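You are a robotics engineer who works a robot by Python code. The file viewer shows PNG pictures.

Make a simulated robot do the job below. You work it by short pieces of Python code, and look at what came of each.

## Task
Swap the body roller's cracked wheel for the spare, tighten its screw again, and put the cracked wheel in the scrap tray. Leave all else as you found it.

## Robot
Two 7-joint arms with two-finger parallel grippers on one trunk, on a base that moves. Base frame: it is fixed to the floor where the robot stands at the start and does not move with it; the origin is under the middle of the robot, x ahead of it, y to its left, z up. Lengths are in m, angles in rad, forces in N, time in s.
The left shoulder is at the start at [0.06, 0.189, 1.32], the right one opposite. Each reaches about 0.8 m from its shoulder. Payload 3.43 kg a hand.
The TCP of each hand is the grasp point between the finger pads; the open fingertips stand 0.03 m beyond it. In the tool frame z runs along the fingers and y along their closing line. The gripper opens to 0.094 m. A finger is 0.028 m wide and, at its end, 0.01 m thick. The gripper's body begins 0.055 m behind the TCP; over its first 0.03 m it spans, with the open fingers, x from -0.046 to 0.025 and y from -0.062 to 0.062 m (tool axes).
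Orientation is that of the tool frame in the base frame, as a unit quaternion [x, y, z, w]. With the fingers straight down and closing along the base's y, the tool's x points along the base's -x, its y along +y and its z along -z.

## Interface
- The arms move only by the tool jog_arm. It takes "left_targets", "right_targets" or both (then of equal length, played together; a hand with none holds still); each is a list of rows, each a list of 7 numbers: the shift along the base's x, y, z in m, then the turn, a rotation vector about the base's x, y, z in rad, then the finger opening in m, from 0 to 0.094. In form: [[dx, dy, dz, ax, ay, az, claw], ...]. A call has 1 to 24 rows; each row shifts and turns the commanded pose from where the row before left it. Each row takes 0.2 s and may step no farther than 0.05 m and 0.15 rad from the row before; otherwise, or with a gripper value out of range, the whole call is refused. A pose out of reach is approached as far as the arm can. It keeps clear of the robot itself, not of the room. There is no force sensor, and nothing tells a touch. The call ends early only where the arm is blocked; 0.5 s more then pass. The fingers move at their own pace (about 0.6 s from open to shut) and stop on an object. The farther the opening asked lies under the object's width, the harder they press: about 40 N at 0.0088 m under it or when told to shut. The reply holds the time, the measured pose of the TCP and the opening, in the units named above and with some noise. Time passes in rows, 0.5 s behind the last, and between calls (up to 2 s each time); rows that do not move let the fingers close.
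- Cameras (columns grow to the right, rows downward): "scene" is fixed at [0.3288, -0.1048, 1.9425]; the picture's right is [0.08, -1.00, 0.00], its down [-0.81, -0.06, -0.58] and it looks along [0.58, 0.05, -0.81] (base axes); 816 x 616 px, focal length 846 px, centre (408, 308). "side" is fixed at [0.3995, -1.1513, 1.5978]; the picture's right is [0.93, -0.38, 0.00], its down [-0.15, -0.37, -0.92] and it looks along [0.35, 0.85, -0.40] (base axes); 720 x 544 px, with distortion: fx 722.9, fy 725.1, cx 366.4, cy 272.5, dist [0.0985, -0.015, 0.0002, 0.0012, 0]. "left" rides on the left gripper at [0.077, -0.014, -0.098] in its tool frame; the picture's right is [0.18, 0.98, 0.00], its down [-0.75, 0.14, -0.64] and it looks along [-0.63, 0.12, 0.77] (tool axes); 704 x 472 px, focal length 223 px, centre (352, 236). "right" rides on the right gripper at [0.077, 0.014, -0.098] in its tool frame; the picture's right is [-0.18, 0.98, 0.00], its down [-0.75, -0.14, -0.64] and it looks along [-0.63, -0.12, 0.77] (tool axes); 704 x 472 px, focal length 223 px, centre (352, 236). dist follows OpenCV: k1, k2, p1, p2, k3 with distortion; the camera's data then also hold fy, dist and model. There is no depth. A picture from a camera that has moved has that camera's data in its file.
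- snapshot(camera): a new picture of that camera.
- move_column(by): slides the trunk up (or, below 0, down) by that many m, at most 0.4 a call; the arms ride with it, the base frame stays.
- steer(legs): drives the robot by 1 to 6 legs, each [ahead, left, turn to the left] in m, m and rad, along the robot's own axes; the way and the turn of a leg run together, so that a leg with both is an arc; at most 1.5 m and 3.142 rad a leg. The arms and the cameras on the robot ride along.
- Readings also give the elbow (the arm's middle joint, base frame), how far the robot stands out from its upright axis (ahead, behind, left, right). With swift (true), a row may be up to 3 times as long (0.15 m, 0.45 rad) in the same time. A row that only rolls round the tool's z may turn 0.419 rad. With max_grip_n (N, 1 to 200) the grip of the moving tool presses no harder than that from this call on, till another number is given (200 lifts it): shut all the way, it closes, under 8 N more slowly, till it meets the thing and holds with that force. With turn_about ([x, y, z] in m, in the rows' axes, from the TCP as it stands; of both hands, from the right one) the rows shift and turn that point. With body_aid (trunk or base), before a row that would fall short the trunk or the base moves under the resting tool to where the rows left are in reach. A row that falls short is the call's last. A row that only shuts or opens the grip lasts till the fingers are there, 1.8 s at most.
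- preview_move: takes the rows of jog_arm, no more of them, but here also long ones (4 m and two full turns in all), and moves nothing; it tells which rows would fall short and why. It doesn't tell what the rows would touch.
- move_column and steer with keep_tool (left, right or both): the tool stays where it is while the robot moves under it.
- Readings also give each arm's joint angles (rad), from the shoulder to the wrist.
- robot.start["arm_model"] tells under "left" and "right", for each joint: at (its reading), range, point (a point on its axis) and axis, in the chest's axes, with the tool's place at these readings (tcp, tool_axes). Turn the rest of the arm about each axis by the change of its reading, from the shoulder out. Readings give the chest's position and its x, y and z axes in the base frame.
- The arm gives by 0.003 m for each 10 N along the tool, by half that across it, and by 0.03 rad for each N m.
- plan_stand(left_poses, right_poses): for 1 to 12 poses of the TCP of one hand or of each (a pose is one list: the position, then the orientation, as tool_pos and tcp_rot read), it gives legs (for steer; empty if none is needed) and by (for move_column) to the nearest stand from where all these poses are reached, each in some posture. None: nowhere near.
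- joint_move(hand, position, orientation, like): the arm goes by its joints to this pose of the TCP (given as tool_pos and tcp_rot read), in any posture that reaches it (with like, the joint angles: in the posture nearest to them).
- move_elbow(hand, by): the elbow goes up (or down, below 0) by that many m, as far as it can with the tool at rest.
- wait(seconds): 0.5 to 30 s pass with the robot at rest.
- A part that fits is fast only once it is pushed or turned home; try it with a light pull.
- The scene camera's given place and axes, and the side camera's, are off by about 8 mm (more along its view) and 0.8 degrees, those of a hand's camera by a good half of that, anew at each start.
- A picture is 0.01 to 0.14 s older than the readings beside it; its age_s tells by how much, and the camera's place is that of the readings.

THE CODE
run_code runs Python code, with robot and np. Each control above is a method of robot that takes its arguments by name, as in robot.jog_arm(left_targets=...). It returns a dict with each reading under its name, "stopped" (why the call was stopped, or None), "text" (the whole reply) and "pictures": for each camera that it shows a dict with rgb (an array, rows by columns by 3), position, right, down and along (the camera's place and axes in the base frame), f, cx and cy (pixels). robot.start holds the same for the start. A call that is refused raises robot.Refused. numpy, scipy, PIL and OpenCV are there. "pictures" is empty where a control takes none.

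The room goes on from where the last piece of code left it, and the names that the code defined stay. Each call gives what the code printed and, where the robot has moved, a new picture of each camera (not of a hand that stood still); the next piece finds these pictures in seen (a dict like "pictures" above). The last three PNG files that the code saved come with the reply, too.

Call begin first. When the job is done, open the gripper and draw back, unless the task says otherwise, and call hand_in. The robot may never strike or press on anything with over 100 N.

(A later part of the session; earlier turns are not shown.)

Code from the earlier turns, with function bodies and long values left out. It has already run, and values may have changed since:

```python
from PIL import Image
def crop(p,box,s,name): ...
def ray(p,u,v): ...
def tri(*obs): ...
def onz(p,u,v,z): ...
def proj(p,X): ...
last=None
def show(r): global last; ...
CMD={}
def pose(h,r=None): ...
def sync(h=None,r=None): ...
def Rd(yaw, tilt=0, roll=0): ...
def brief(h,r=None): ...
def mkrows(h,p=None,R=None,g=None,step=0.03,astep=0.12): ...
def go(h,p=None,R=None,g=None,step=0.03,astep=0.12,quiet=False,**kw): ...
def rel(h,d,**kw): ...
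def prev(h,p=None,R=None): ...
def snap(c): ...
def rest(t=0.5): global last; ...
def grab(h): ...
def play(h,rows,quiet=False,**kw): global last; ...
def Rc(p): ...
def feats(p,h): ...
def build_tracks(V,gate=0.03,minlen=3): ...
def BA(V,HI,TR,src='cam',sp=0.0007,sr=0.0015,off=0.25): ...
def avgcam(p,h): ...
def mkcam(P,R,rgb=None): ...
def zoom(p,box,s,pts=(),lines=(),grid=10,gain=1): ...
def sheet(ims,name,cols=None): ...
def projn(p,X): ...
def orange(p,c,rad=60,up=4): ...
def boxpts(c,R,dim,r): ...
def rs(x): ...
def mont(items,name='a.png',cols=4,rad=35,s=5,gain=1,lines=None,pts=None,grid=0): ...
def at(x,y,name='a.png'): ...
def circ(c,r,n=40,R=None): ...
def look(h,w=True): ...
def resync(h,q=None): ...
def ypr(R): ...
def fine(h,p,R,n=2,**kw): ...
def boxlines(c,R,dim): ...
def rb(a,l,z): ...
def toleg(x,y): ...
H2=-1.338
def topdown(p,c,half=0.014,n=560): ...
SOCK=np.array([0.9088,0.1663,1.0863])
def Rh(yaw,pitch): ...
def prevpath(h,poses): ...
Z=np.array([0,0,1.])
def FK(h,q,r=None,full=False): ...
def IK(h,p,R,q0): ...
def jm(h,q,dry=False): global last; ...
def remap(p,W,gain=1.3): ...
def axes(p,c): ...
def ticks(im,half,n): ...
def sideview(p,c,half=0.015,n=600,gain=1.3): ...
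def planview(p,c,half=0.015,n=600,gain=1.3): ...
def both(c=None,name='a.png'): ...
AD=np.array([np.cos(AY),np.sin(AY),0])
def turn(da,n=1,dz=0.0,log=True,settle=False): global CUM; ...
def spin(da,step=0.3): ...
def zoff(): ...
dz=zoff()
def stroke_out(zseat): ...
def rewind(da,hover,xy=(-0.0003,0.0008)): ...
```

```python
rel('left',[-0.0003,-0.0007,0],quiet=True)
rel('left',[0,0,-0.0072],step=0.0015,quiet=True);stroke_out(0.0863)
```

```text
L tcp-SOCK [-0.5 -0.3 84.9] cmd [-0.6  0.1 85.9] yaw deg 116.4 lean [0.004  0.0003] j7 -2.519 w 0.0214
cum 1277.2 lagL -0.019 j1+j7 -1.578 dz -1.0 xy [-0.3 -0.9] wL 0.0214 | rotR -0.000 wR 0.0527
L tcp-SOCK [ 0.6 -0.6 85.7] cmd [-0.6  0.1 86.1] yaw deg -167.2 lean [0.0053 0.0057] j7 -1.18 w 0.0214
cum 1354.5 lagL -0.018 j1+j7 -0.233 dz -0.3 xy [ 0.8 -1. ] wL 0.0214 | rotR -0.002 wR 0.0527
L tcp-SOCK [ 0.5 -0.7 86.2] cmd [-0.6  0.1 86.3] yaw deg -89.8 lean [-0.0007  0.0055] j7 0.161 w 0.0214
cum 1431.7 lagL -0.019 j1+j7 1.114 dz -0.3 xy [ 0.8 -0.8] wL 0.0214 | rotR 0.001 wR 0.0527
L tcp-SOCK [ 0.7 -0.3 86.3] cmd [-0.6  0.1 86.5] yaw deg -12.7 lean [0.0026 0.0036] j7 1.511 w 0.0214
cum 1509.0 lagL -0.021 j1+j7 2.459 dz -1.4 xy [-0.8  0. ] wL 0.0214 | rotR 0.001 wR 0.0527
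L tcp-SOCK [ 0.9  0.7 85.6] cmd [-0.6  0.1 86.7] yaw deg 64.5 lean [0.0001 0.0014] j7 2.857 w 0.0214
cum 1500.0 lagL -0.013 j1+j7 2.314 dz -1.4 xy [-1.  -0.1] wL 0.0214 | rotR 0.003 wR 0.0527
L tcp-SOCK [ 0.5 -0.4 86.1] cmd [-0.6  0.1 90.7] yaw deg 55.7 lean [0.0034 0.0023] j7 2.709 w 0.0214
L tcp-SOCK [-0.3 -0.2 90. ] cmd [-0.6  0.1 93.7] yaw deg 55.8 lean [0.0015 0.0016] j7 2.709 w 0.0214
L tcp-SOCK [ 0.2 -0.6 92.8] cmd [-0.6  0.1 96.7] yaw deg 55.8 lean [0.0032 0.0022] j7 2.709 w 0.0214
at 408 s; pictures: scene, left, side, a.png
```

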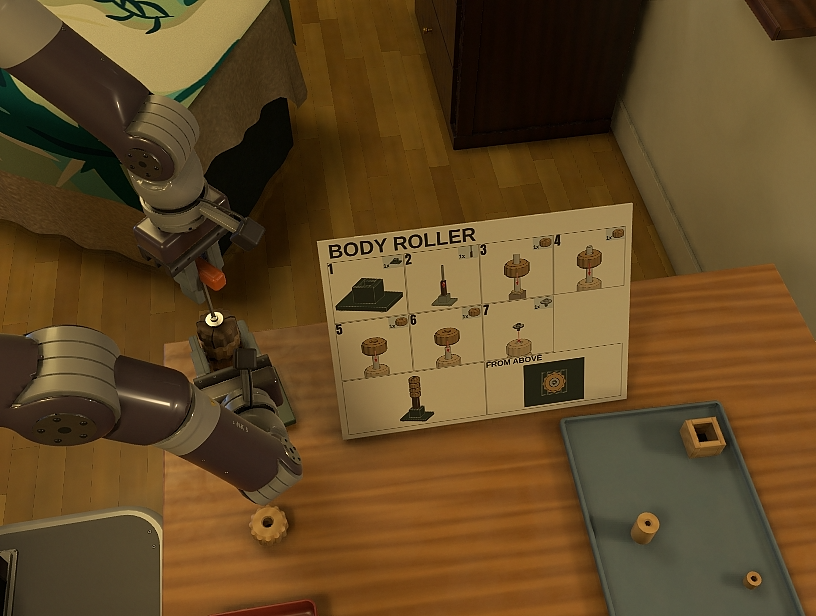

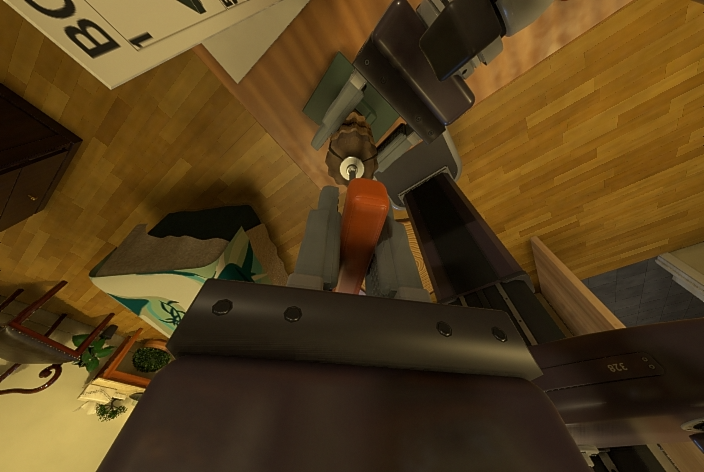

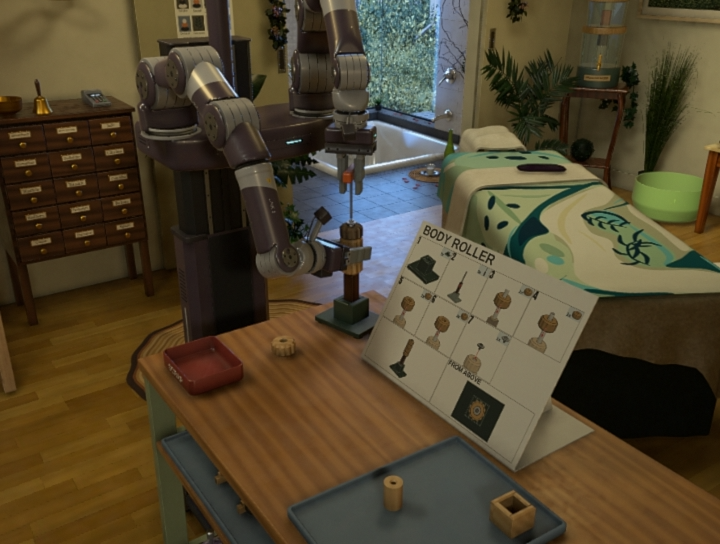

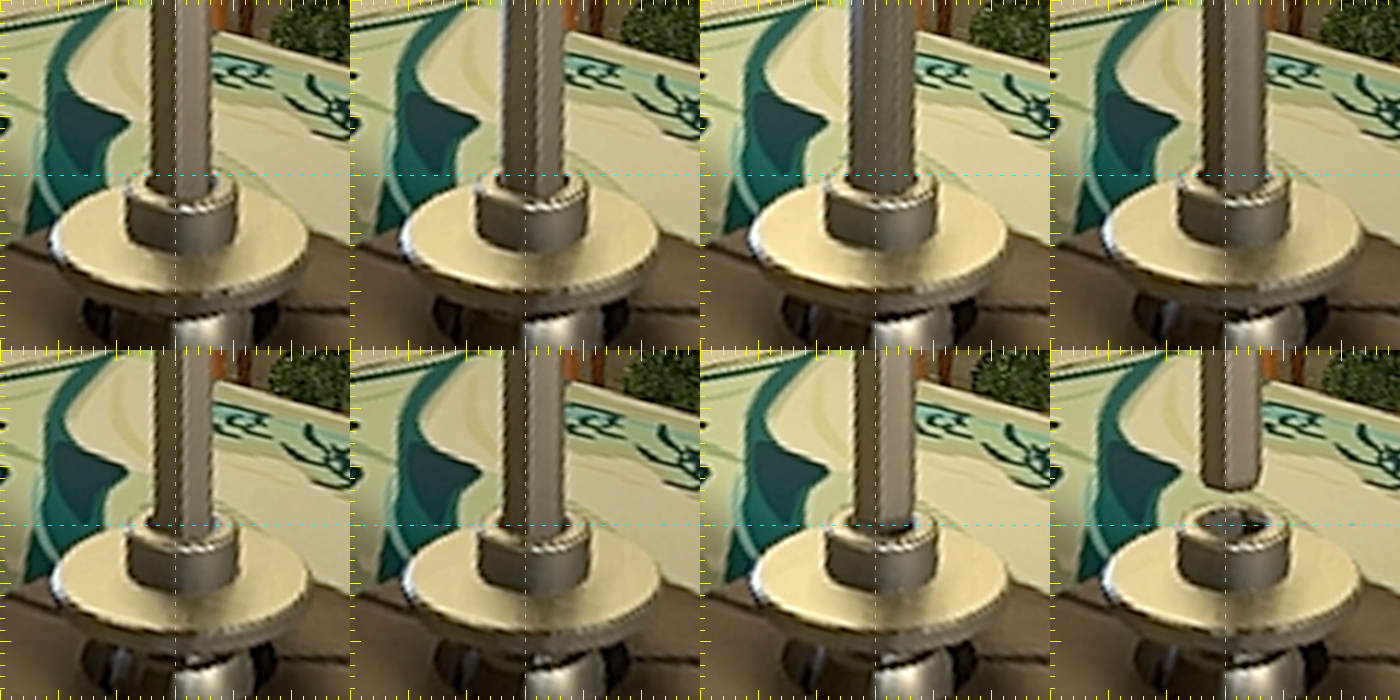

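```python
a,b=rewind(-299.7,0.0903,(-0.0005,0.0004));Image.open('a.png').save('b.png')
rel('left',[0,0,-0.0068],step=0.0015,quiet=True);stroke_out(0.0869)
```

```text
L tcp-SOCK [ 0.7  0.8 90.4] cmd [-0.5  0.4 93.7] yaw deg 116.4 lean [ 0.0058 -0.0054] j7 -2.512 w 0.0214
img right: R [ 0.5588 -0.8293] L [0.7844 0.6203]
L tcp-SOCK [-0.5  1.2 86.2] cmd [-0.5  0.4 86.9] yaw deg 116.4 lean [ 0.0066 -0.0043] j7 -2.508 w 0.0214
cum 1577.2 lagL -0.018 j1+j7 -1.574 dz -1.3 xy [-0.5 -0.1] wL 0.0214 | rotR -0.000 wR 0.0527
L tcp-SOCK [-0.5  0.  86.2] cmd [-0.5  0.4 87.1] yaw deg -166.8 lean [0.0032 0.0007] j7 -1.176 w 0.0214
cum 1654.5 lagL -0.021 j1+j7 -0.229 dz -0.3 xy [-0.3  0.2] wL 0.0214 | rotR -0.000 wR 0.0527
L tcp-SOCK [-0.1  0.1 87.1] cmd [-0.5  0.4 87.3] yaw deg -89.7 lean [0.0019 0.    ] j7 0.169 w 0.0214
cum 1731.7 lagL -0.024 j1+j7 1.117 dz -0.3 xy [-0.5  0. ] wL 0.0214 | rotR 0.003 wR 0.0527
L tcp-SOCK [-1.  -0.4 86.7] cmd [-0.5  0.4 87.5] yaw deg -12.7 lean [ 0.002  -0.0005] j7 1.515 w 0.0214
cum 1809.0 lagL -0.026 j1+j7 2.464 dz -1.3 xy [0.5 0.1] wL 0.0214 | rotR -0.000 wR 0.0527
L tcp-SOCK [ 0.3 -0.1 86.6] cmd [-0.5  0.4 87.7] yaw deg 64.6 lean [0.0037 0.0012] j7 2.862 w 0.0214
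cum 1800.0 lagL -0.018 j1+j7 2.316 dz -1.4 xy [0.2 0.1] wL 0.0214 | rotR -0.003 wR 0.0527
L tcp-SOCK [ 0.4 -0.3 86.1] cmd [-0.5  0.4 91.7] yaw deg 55.9 lean [0.0045 0.0004] j7 2.714 w 0.0214
L tcp-SOCK [ 0.2  0.1 90.8] cmd [-0.5  0.4 94.7] yaw deg 55.8 lean [0.0058 0.0012] j7 2.714 w 0.0214
L tcp-SOCK [-0.5 -0.6 93. ] cmd [-0.5  0.4 97.7] yaw deg 55.8 lean [ 0.0052 -0.0002] j7 2.714 w 0.0214
at 433 s; pictures: scene, side, b.png, a.png
```

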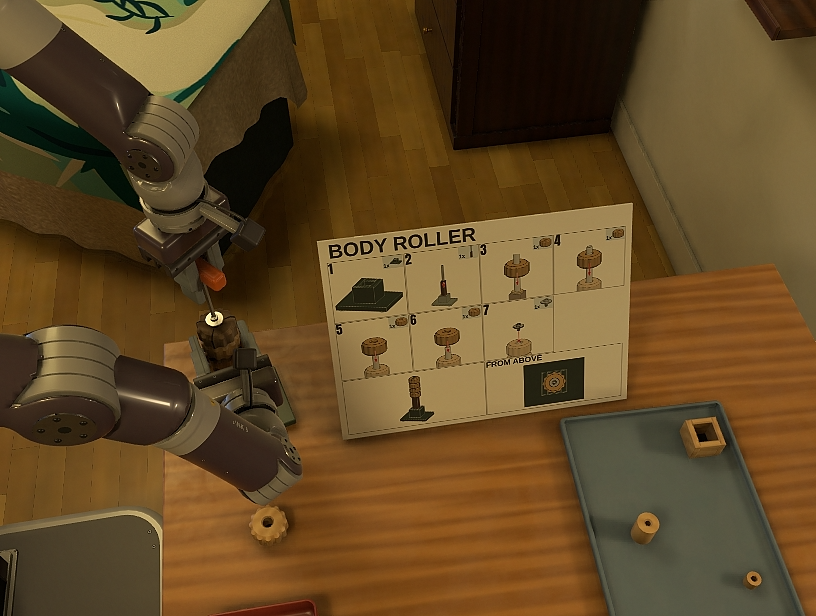

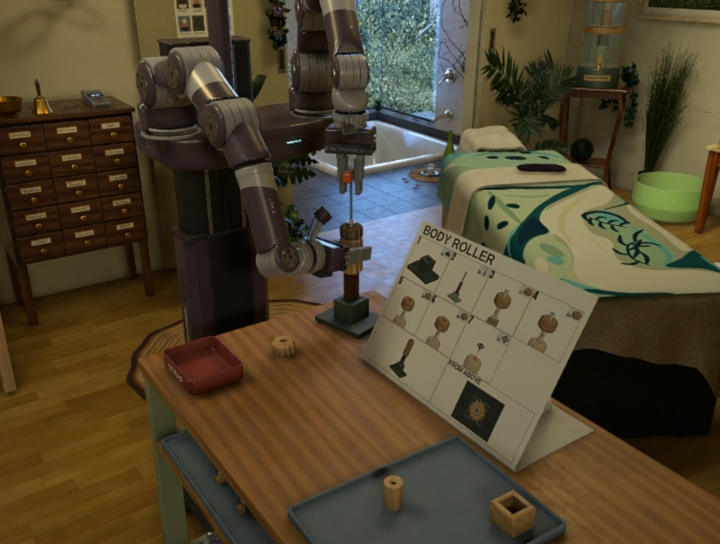

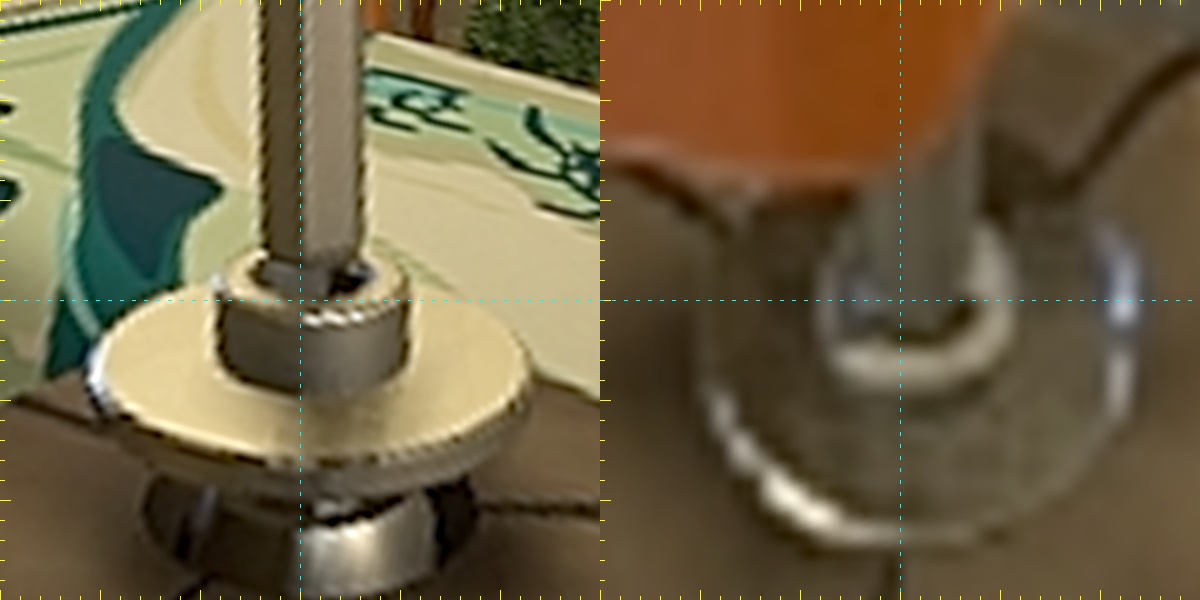

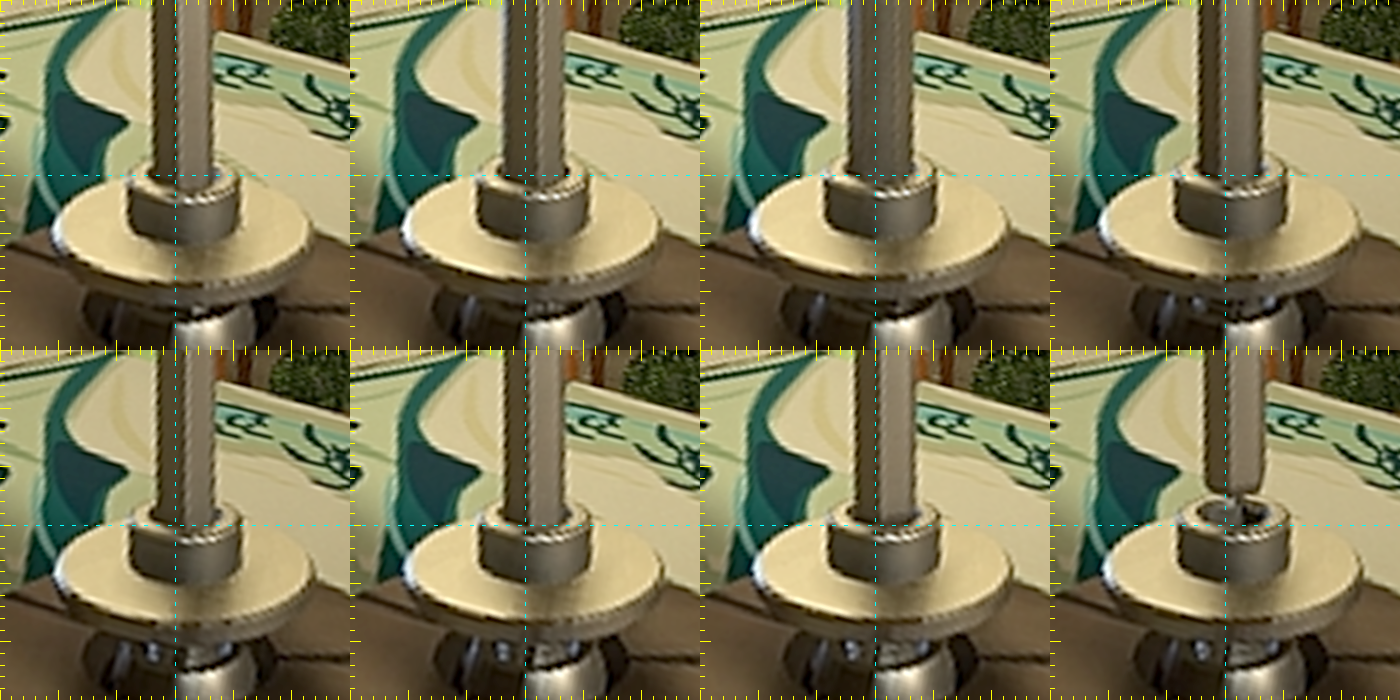

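```python
a,b=rewind(-299.7,0.0912,(-0.0005,0.0004));Image.open('a.png').save('b.png')
rel('left',[0,0,-0.0070],step=0.0015,quiet=True);stroke_out(0.0877)
```

```text
L tcp-SOCK [ 0.2  0.7 90.5] cmd [-0.5  0.4 95.6] yaw deg 116.4 lean [0.0036 0.0001] j7 -2.515 w 0.0214
img right: R [ 0.5578 -0.83  ] L [0.7885 0.6151]
L tcp-SOCK [ 0.3  0.5 86.2] cmd [-0.5  0.4 88.6] yaw deg 116.4 lean [0.0061 0.001 ] j7 -2.513 w 0.0214
cum 1877.2 lagL -0.025 j1+j7 -1.573 dz -2.7 xy [-0.9 -0.2] wL 0.0214 | rotR -0.000 wR 0.0527
L tcp-SOCK [-0.1  0.8 86.3] cmd [-0.5  0.4 88.8] yaw deg -166.9 lean [0.0047 0.0004] j7 -1.171 w 0.0214
cum 1954.5 lagL -0.020 j1+j7 -0.232 dz -1.2 xy [ 0.6 -1.1] wL 0.0214 | rotR -0.000 wR 0.0527
L tcp-SOCK [ 0.1 -0.4 87.5] cmd [-0.5  0.4 89. ] yaw deg -89.4 lean [-0.0049  0.0018] j7 0.162 w 0.0214
cum 2031.7 lagL -0.021 j1+j7 1.124 dz -3.4 xy [-1.3 -1.3] wL 0.0214 | rotR 0.001 wR 0.0527
L tcp-SOCK [ 0.2 -0.6 86.2] cmd [-0.5  0.4 89.2] yaw deg -12.1 lean [ 0.0005 -0.0043] j7 1.52 w 0.0214
cum 2109.0 lagL -0.021 j1+j7 2.473 dz -3.6 xy [-1.5 -1.4] wL 0.0214 | rotR -0.000 wR 0.0527
L tcp-SOCK [ 0.  -0.7 86. ] cmd [-0.5  0.4 89.4] yaw deg 65.1 lean [0.001 0.   ] j7 2.871 w 0.0214
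cum 2100.0 lagL -0.019 j1+j7 2.318 dz -3.6 xy [-1.5 -1.1] wL 0.0214 | rotR -0.000 wR 0.0527
L tcp-SOCK [ 0.8 -0.1 89. ] cmd [-0.5  0.4 93.4] yaw deg 56.1 lean [0.0024 0.0024] j7 2.714 w 0.0214
L tcp-SOCK [ 1.1 -0.3 90.6] cmd [-0.5  0.4 96.4] yaw deg 56.0 lean [0.0029 0.0004] j7 2.712 w 0.0214
L tcp-SOCK [ 0.7  0.1 93.6] cmd [-0.5  0.4 99.4] yaw deg 56.1 lean [0.002  0.0016] j7 2.712 w 0.0214
at 457 s; pictures: scene, side, b.png, a.png
```

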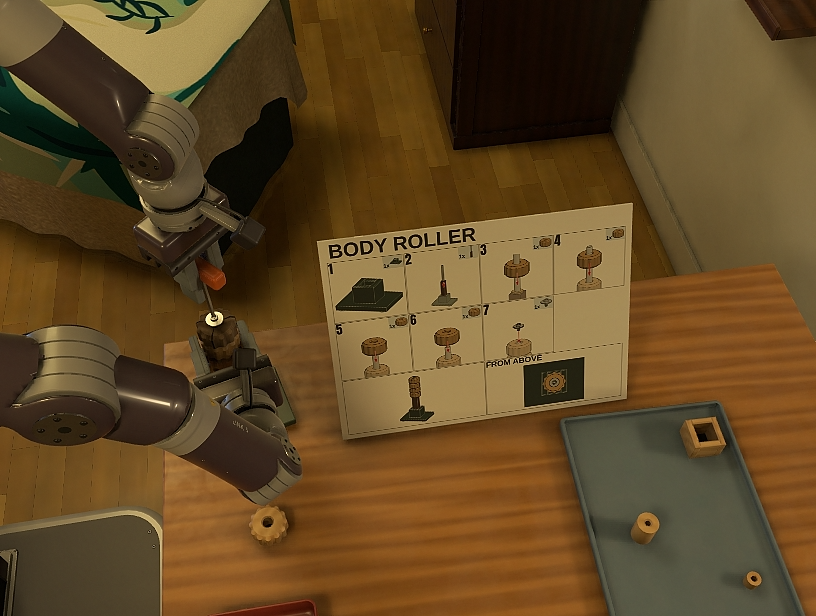

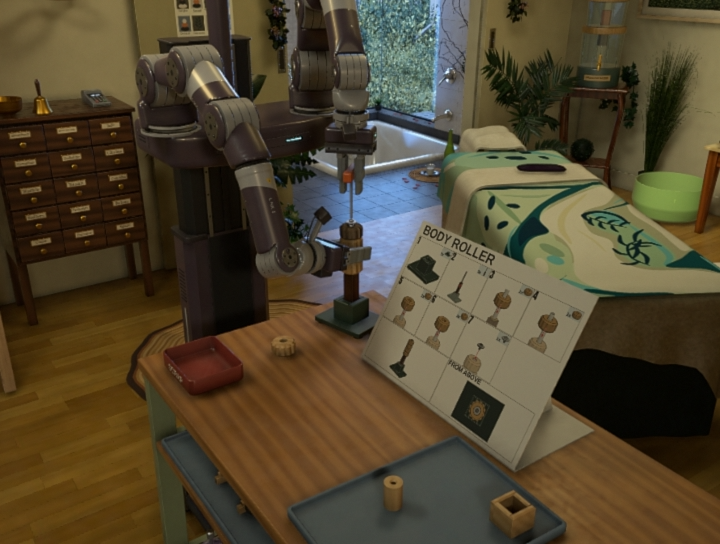

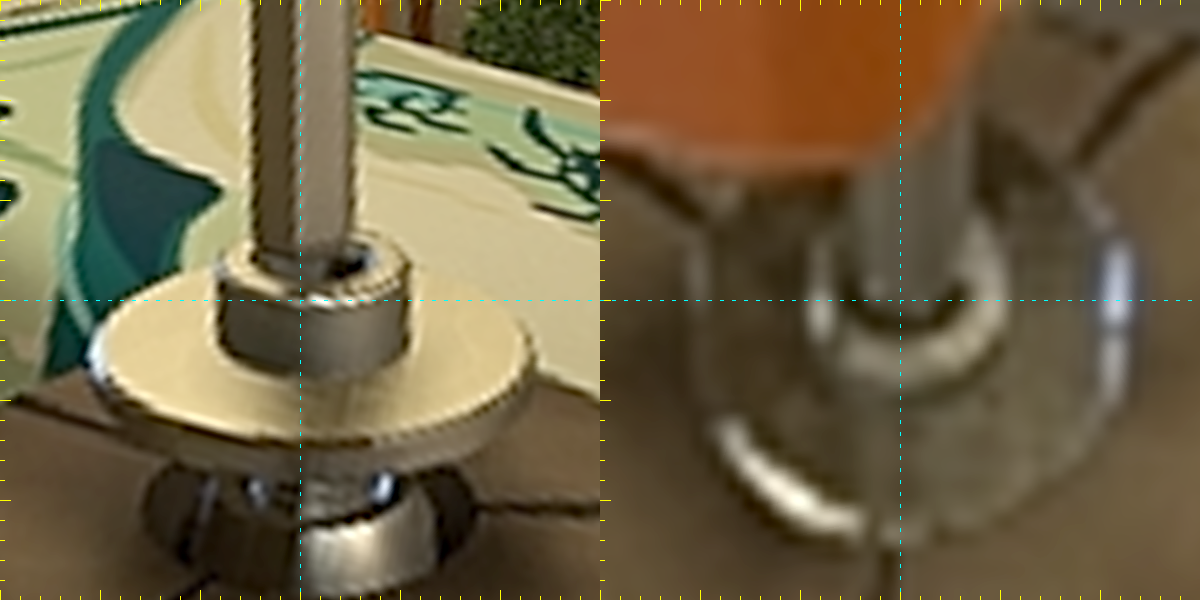

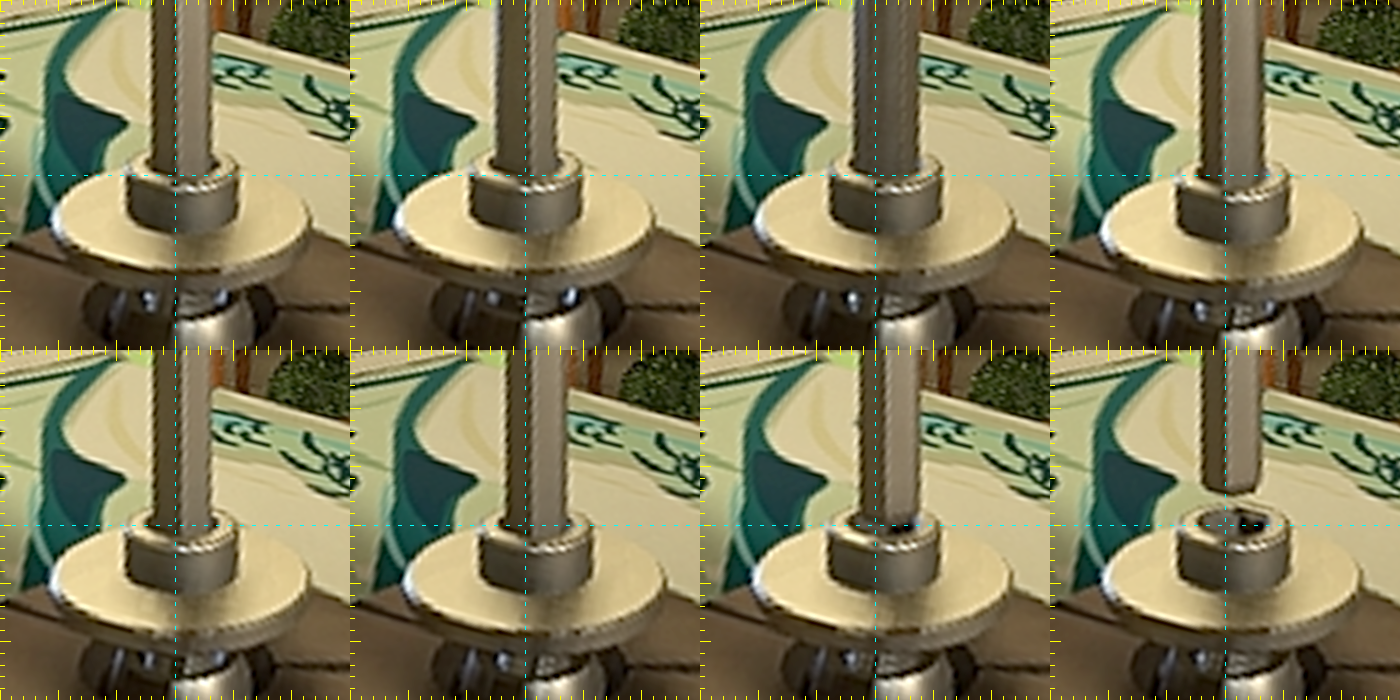

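```python
resync('left')
rel('left',[0,0,0.04],step=0.02,quiet=True)
spin(np.radians(-132))
go('left',[1.10,0.31,1.24],Rd(H2))
go('right',g=0.058);go('right',g=0.094);rest()
go('right',CMD['right'][0]-0.02*Z,step=0.01);s1=look('right')
go('right',CMD['right'][0]-0.10*AD,step=0.025)
sheet([sideview(s1,SOCK,0.02,800)],'a.png')
print(last['trunk travel left (down, up)'],last['chest position'])
```

```text
left t 462.5 p [1.1    0.3115 1.2398] err mm [ 0.   1.5 -0.2] rot err [ 0.008  0.004 -0.002] w 0.0214 j [0.171, -0.059, 0.51, 1.904, 0.0, 0.794, -0.178] 
right t 464.2 p [0.9037 0.1649 1.0247] err mm [0.7 0.7 0.5] rot err [-0.  0.  0.] w 0.0583 j [-0.023, 1.279, 0.553, 0.869, -1.841, -1.478, -2.71] 
right t 464.8 p [0.9042 0.1649 1.0248] err mm [1.2 0.7 0.6] rot err [0.001 0.001 0.001] w 0.094 j [-0.024, 1.281, 0.552, 0.869, -1.84, -1.477, -2.707] 
right t 466.1 p [0.9032 0.1659 1.0034] err mm [ 0.2  1.7 -0.8] rot err [0.001 0.001 0.001] w 0.094 j [-0.024, 1.361, 0.527, 0.812, -1.841, -1.48, -2.705] 
right t 468.3 p [0.8142 0.1214 1.0063] err mm [0.5 2.3 2.1] rot err [0.001 0.001 0.001] w 0.094 j [0.185, 1.475, 0.415, 0.684, -2.025, -1.616, -2.625] 
[-0.893, 0.097] [0.7809, 0.6053, 1.3254]
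at 468 s; pictures: scene, right, left, side, a.png
```

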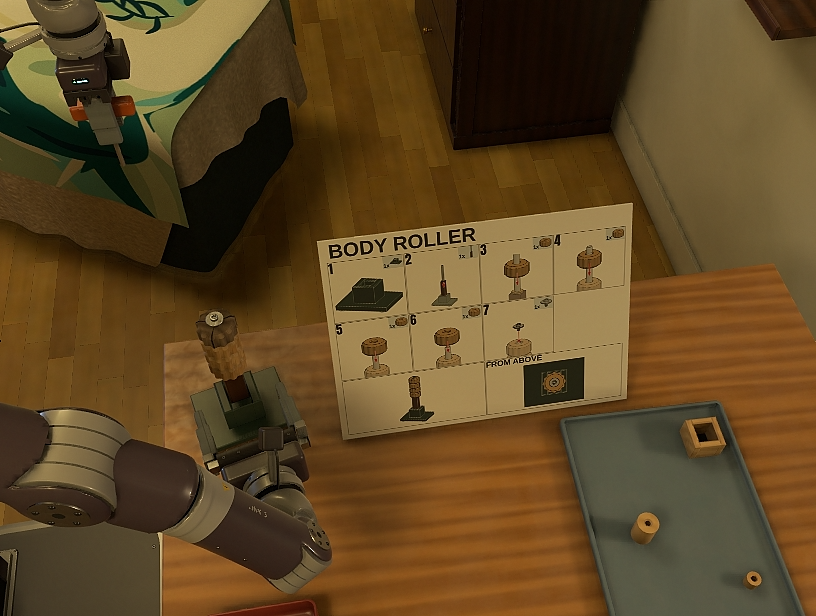

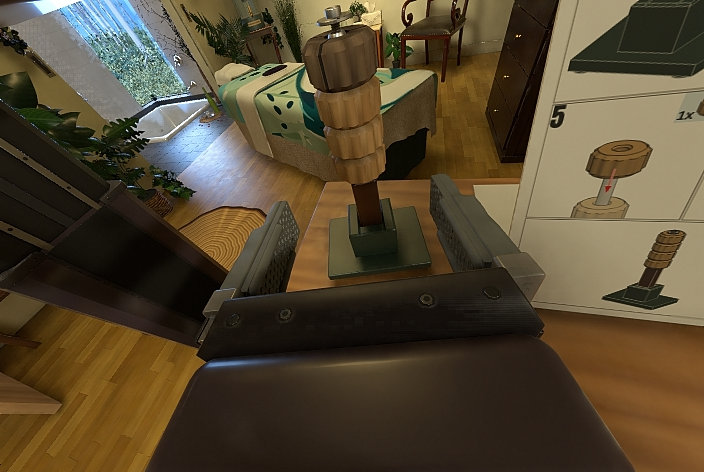

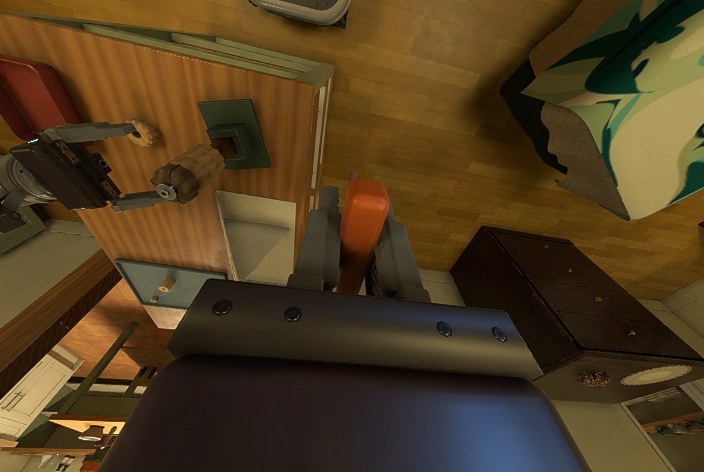

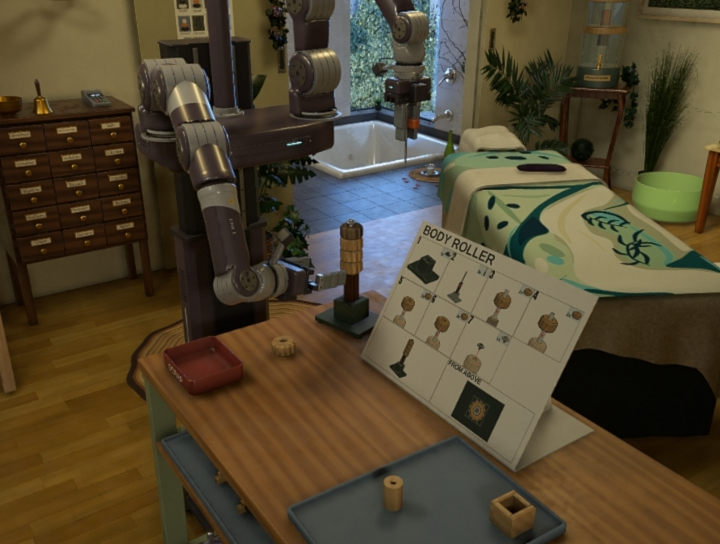

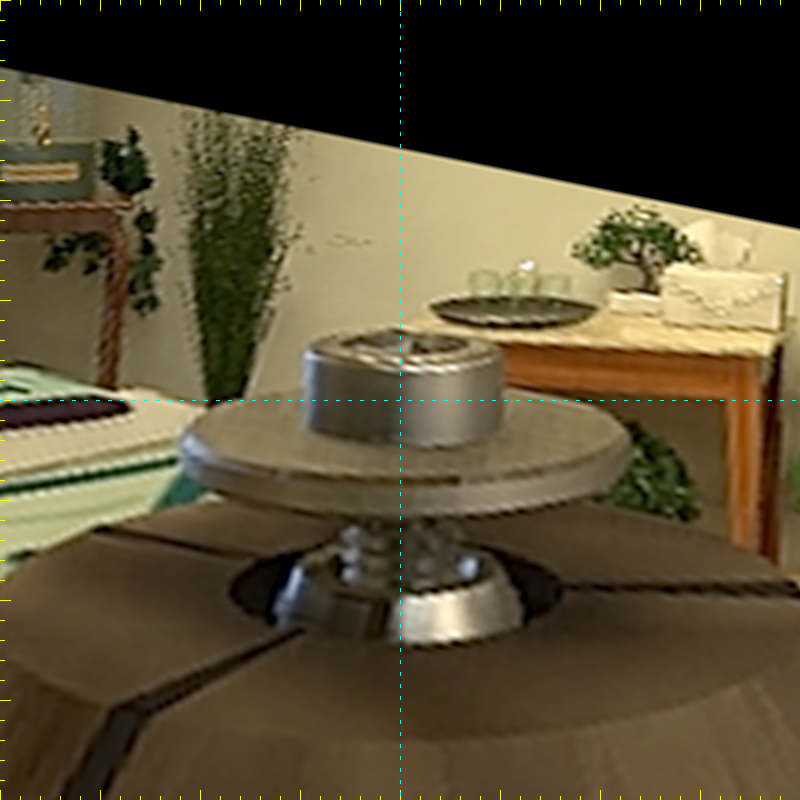

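```python
go('right',[0.7203,0.0732,1.1296])
jm('right',[0.35,0.8,0.4,1.35,-0.5,-0.6,-2.2])
jm('right',[0.35,0.7,0.35,1.45,0,0.6,-0.9])
go('right',[0.70,0.13,1.16],Rd(H2))
go('right',np.r_[SOCK[:2],1.16],Rd(H2));v1=look('right')
mont([(v1,SOCK)],'a.png',1,70,6,gain=1.3)
```

```text
right t 470.0 p [0.7217 0.0734 1.131 ] err mm [1.4 0.2 1.4] rot err [ 0.001 -0.001 -0.002] w 0.094 j [0.367, 1.229, 0.368, 0.759, -2.149, -1.822, -2.491] 
min dist to roller axis 0.208 min z 1.132 end [ 0.5927 -0.1299  1.1711]
right t 472.2 p [ 0.5923 -0.1296  1.1708] err mm [0. 0. 0.] rot err [0. 0. 0.] w 0.094 j [0.353, 0.735, 0.553, 1.244, -0.515, -0.586, -2.18] 
min dist to roller axis 0.371 min z 1.096 end [0.556  0.0511 1.0981]
right t 473.9 p [0.5579 0.0518 1.0989] err mm [0. 0. 0.] rot err [0. 0. 0.] w 0.094 j [0.354, 0.642, 0.468, 1.375, 0.002, 0.609, -0.904] 
right t 476.4 p [0.6982 0.1308 1.1603] err mm [-1.8  0.8  0.3] rot err [ 0.006 -0.002  0.005] w 0.094 j [0.007, 0.316, 0.511, 1.648, 0.003, 0.668, -0.01] 
right t 478.9 p [0.9083 0.1669 1.1575] err mm [-0.5  0.6 -2.5] rot err [ 0.003 -0.002  0.005] w 0.094 j [-0.483, 0.536, 0.41, 1.388, 0.003, 0.808, 0.48]
at 479 s; pictures: scene, right, side, a.png
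```

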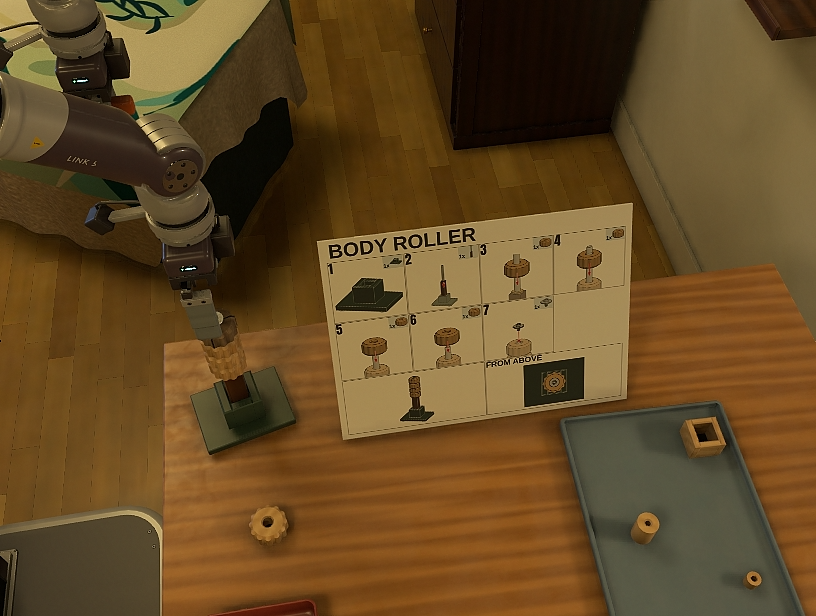

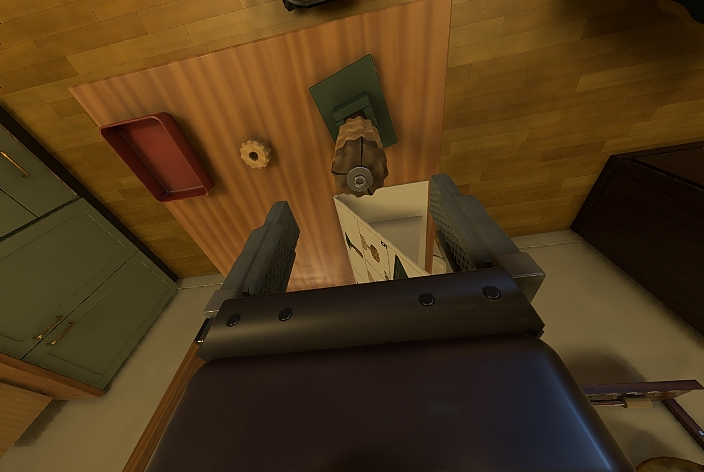

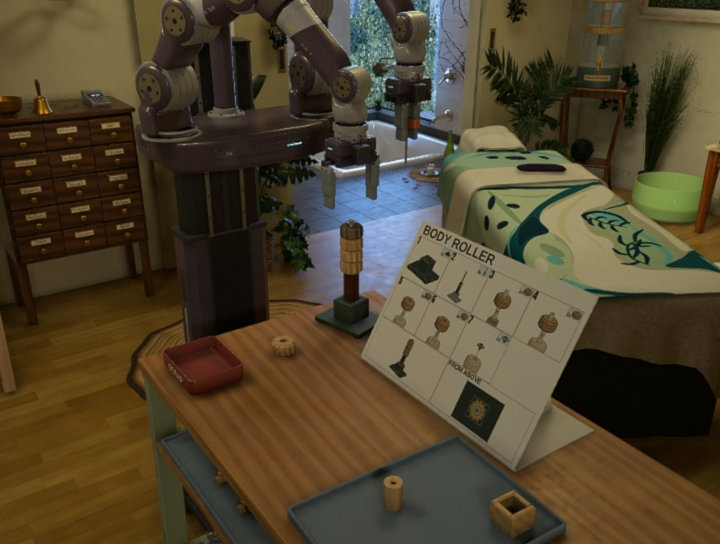

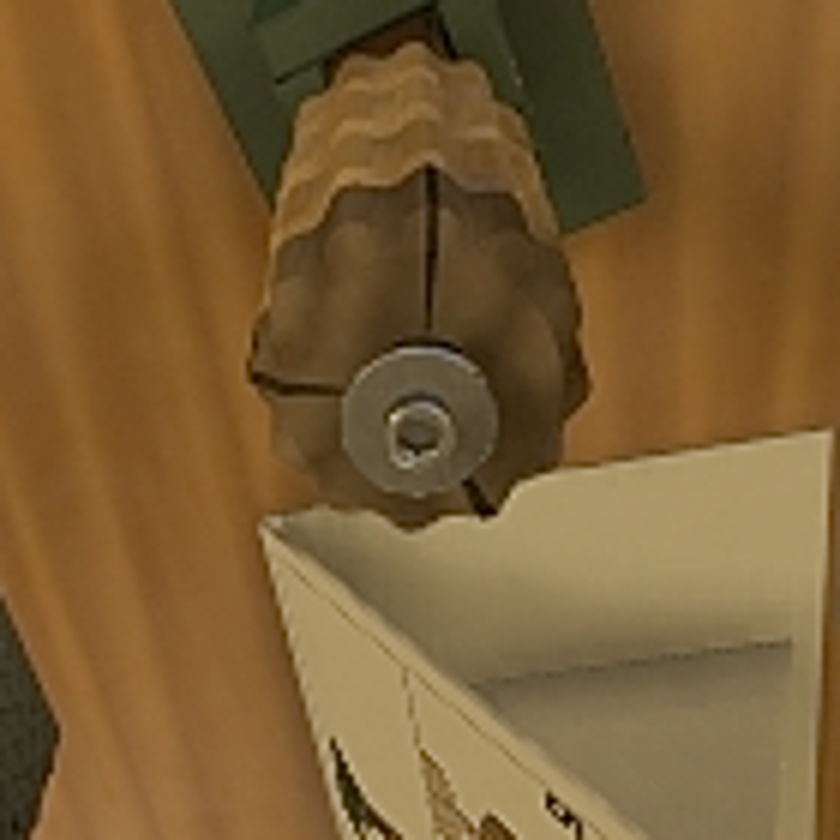

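```python
HEAD=SOCK+0.0035*Z
go('right',g=0.018,quiet=True);rest(1.0)
v2=fine('right',np.r_[SOCK[:2],1.128],Rd(H2),step=0.01)
def tipmarks(q,w): return [[q['tp']+q['tR'].apply([x,s*w/2,0.03]) for x in(-.014,.014)] for s in(-1,1)]
def scr(q,hd,w=None,rad=40,s=9):
    L=[circ(hd,.0049),circ(hd-.004*Z,.011)]+(tipmarks(q,w) if w else [])
    c=proj(q,hd);return zoom(q,np.r_[np.round(c)-rad,np.round(c)+rad],s,lines=[projn(q,np.array(l)) for l in L],grid=0,gain=1.4)
sheet([scr(v1,HEAD),scr(v2,HEAD,0.018)],'a.png')
```

```text
right at [0.9081 0.1662 1.1284] err [-0.7 -0.1  0.4] yaw,lean [-1.3419  0.0018  0.0055]
at 487 s; pictures: scene, right, side, a.png
```

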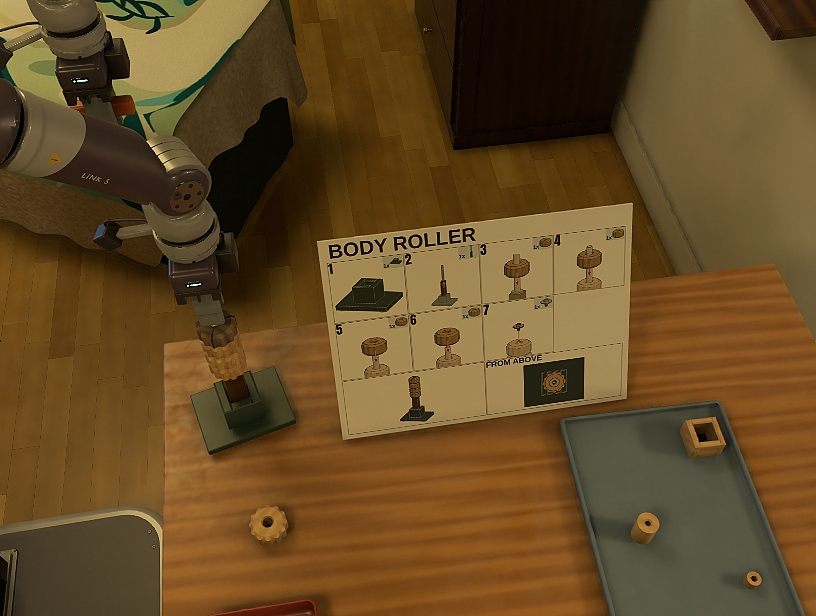

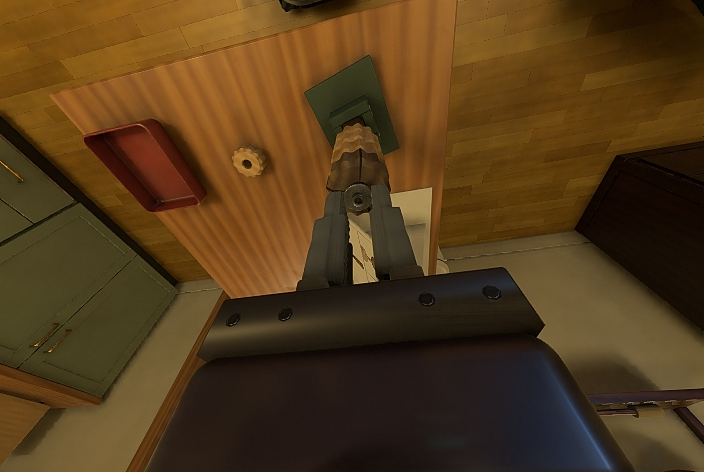

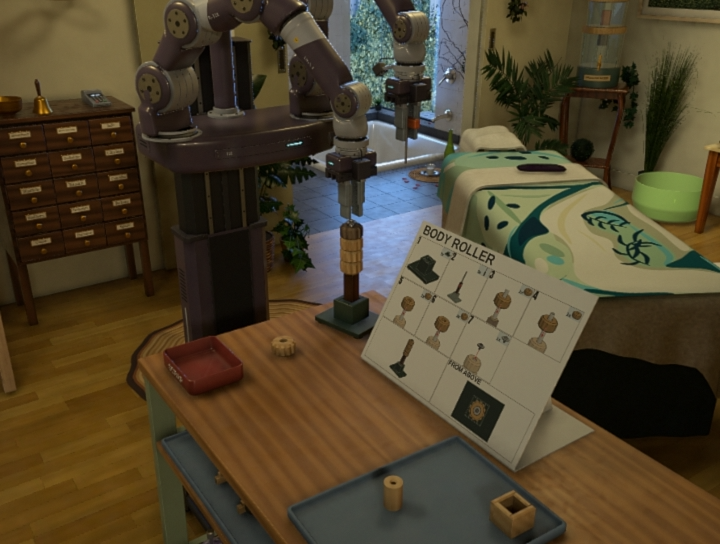

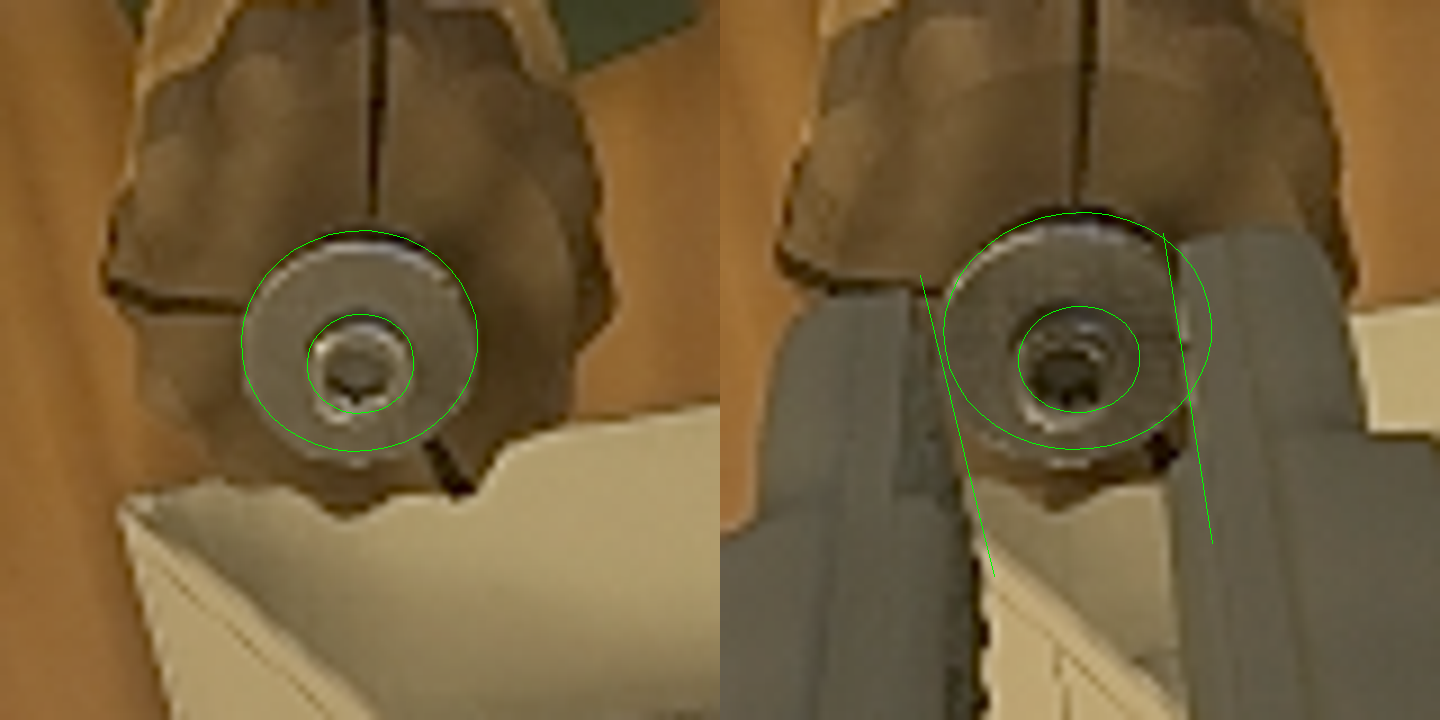

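```python
rel('right',[0,0,0.004],g=0.03,quiet=True)
vs=[v2]
for dy in (1.57,-1.57):
    go('right',R=Rd(H2+dy/2),quiet=True);go('right',R=Rd(H2+dy),quiet=True);vs.append(look('right'));go('right',R=Rd(H2),quiet=True)
vs.append(look('right'))
mont([(q,HEAD) for q in vs],'a.png',2,24,14,gain=1.5)
```

```text
at 503 s; pictures: scene, right, side, a.png
```

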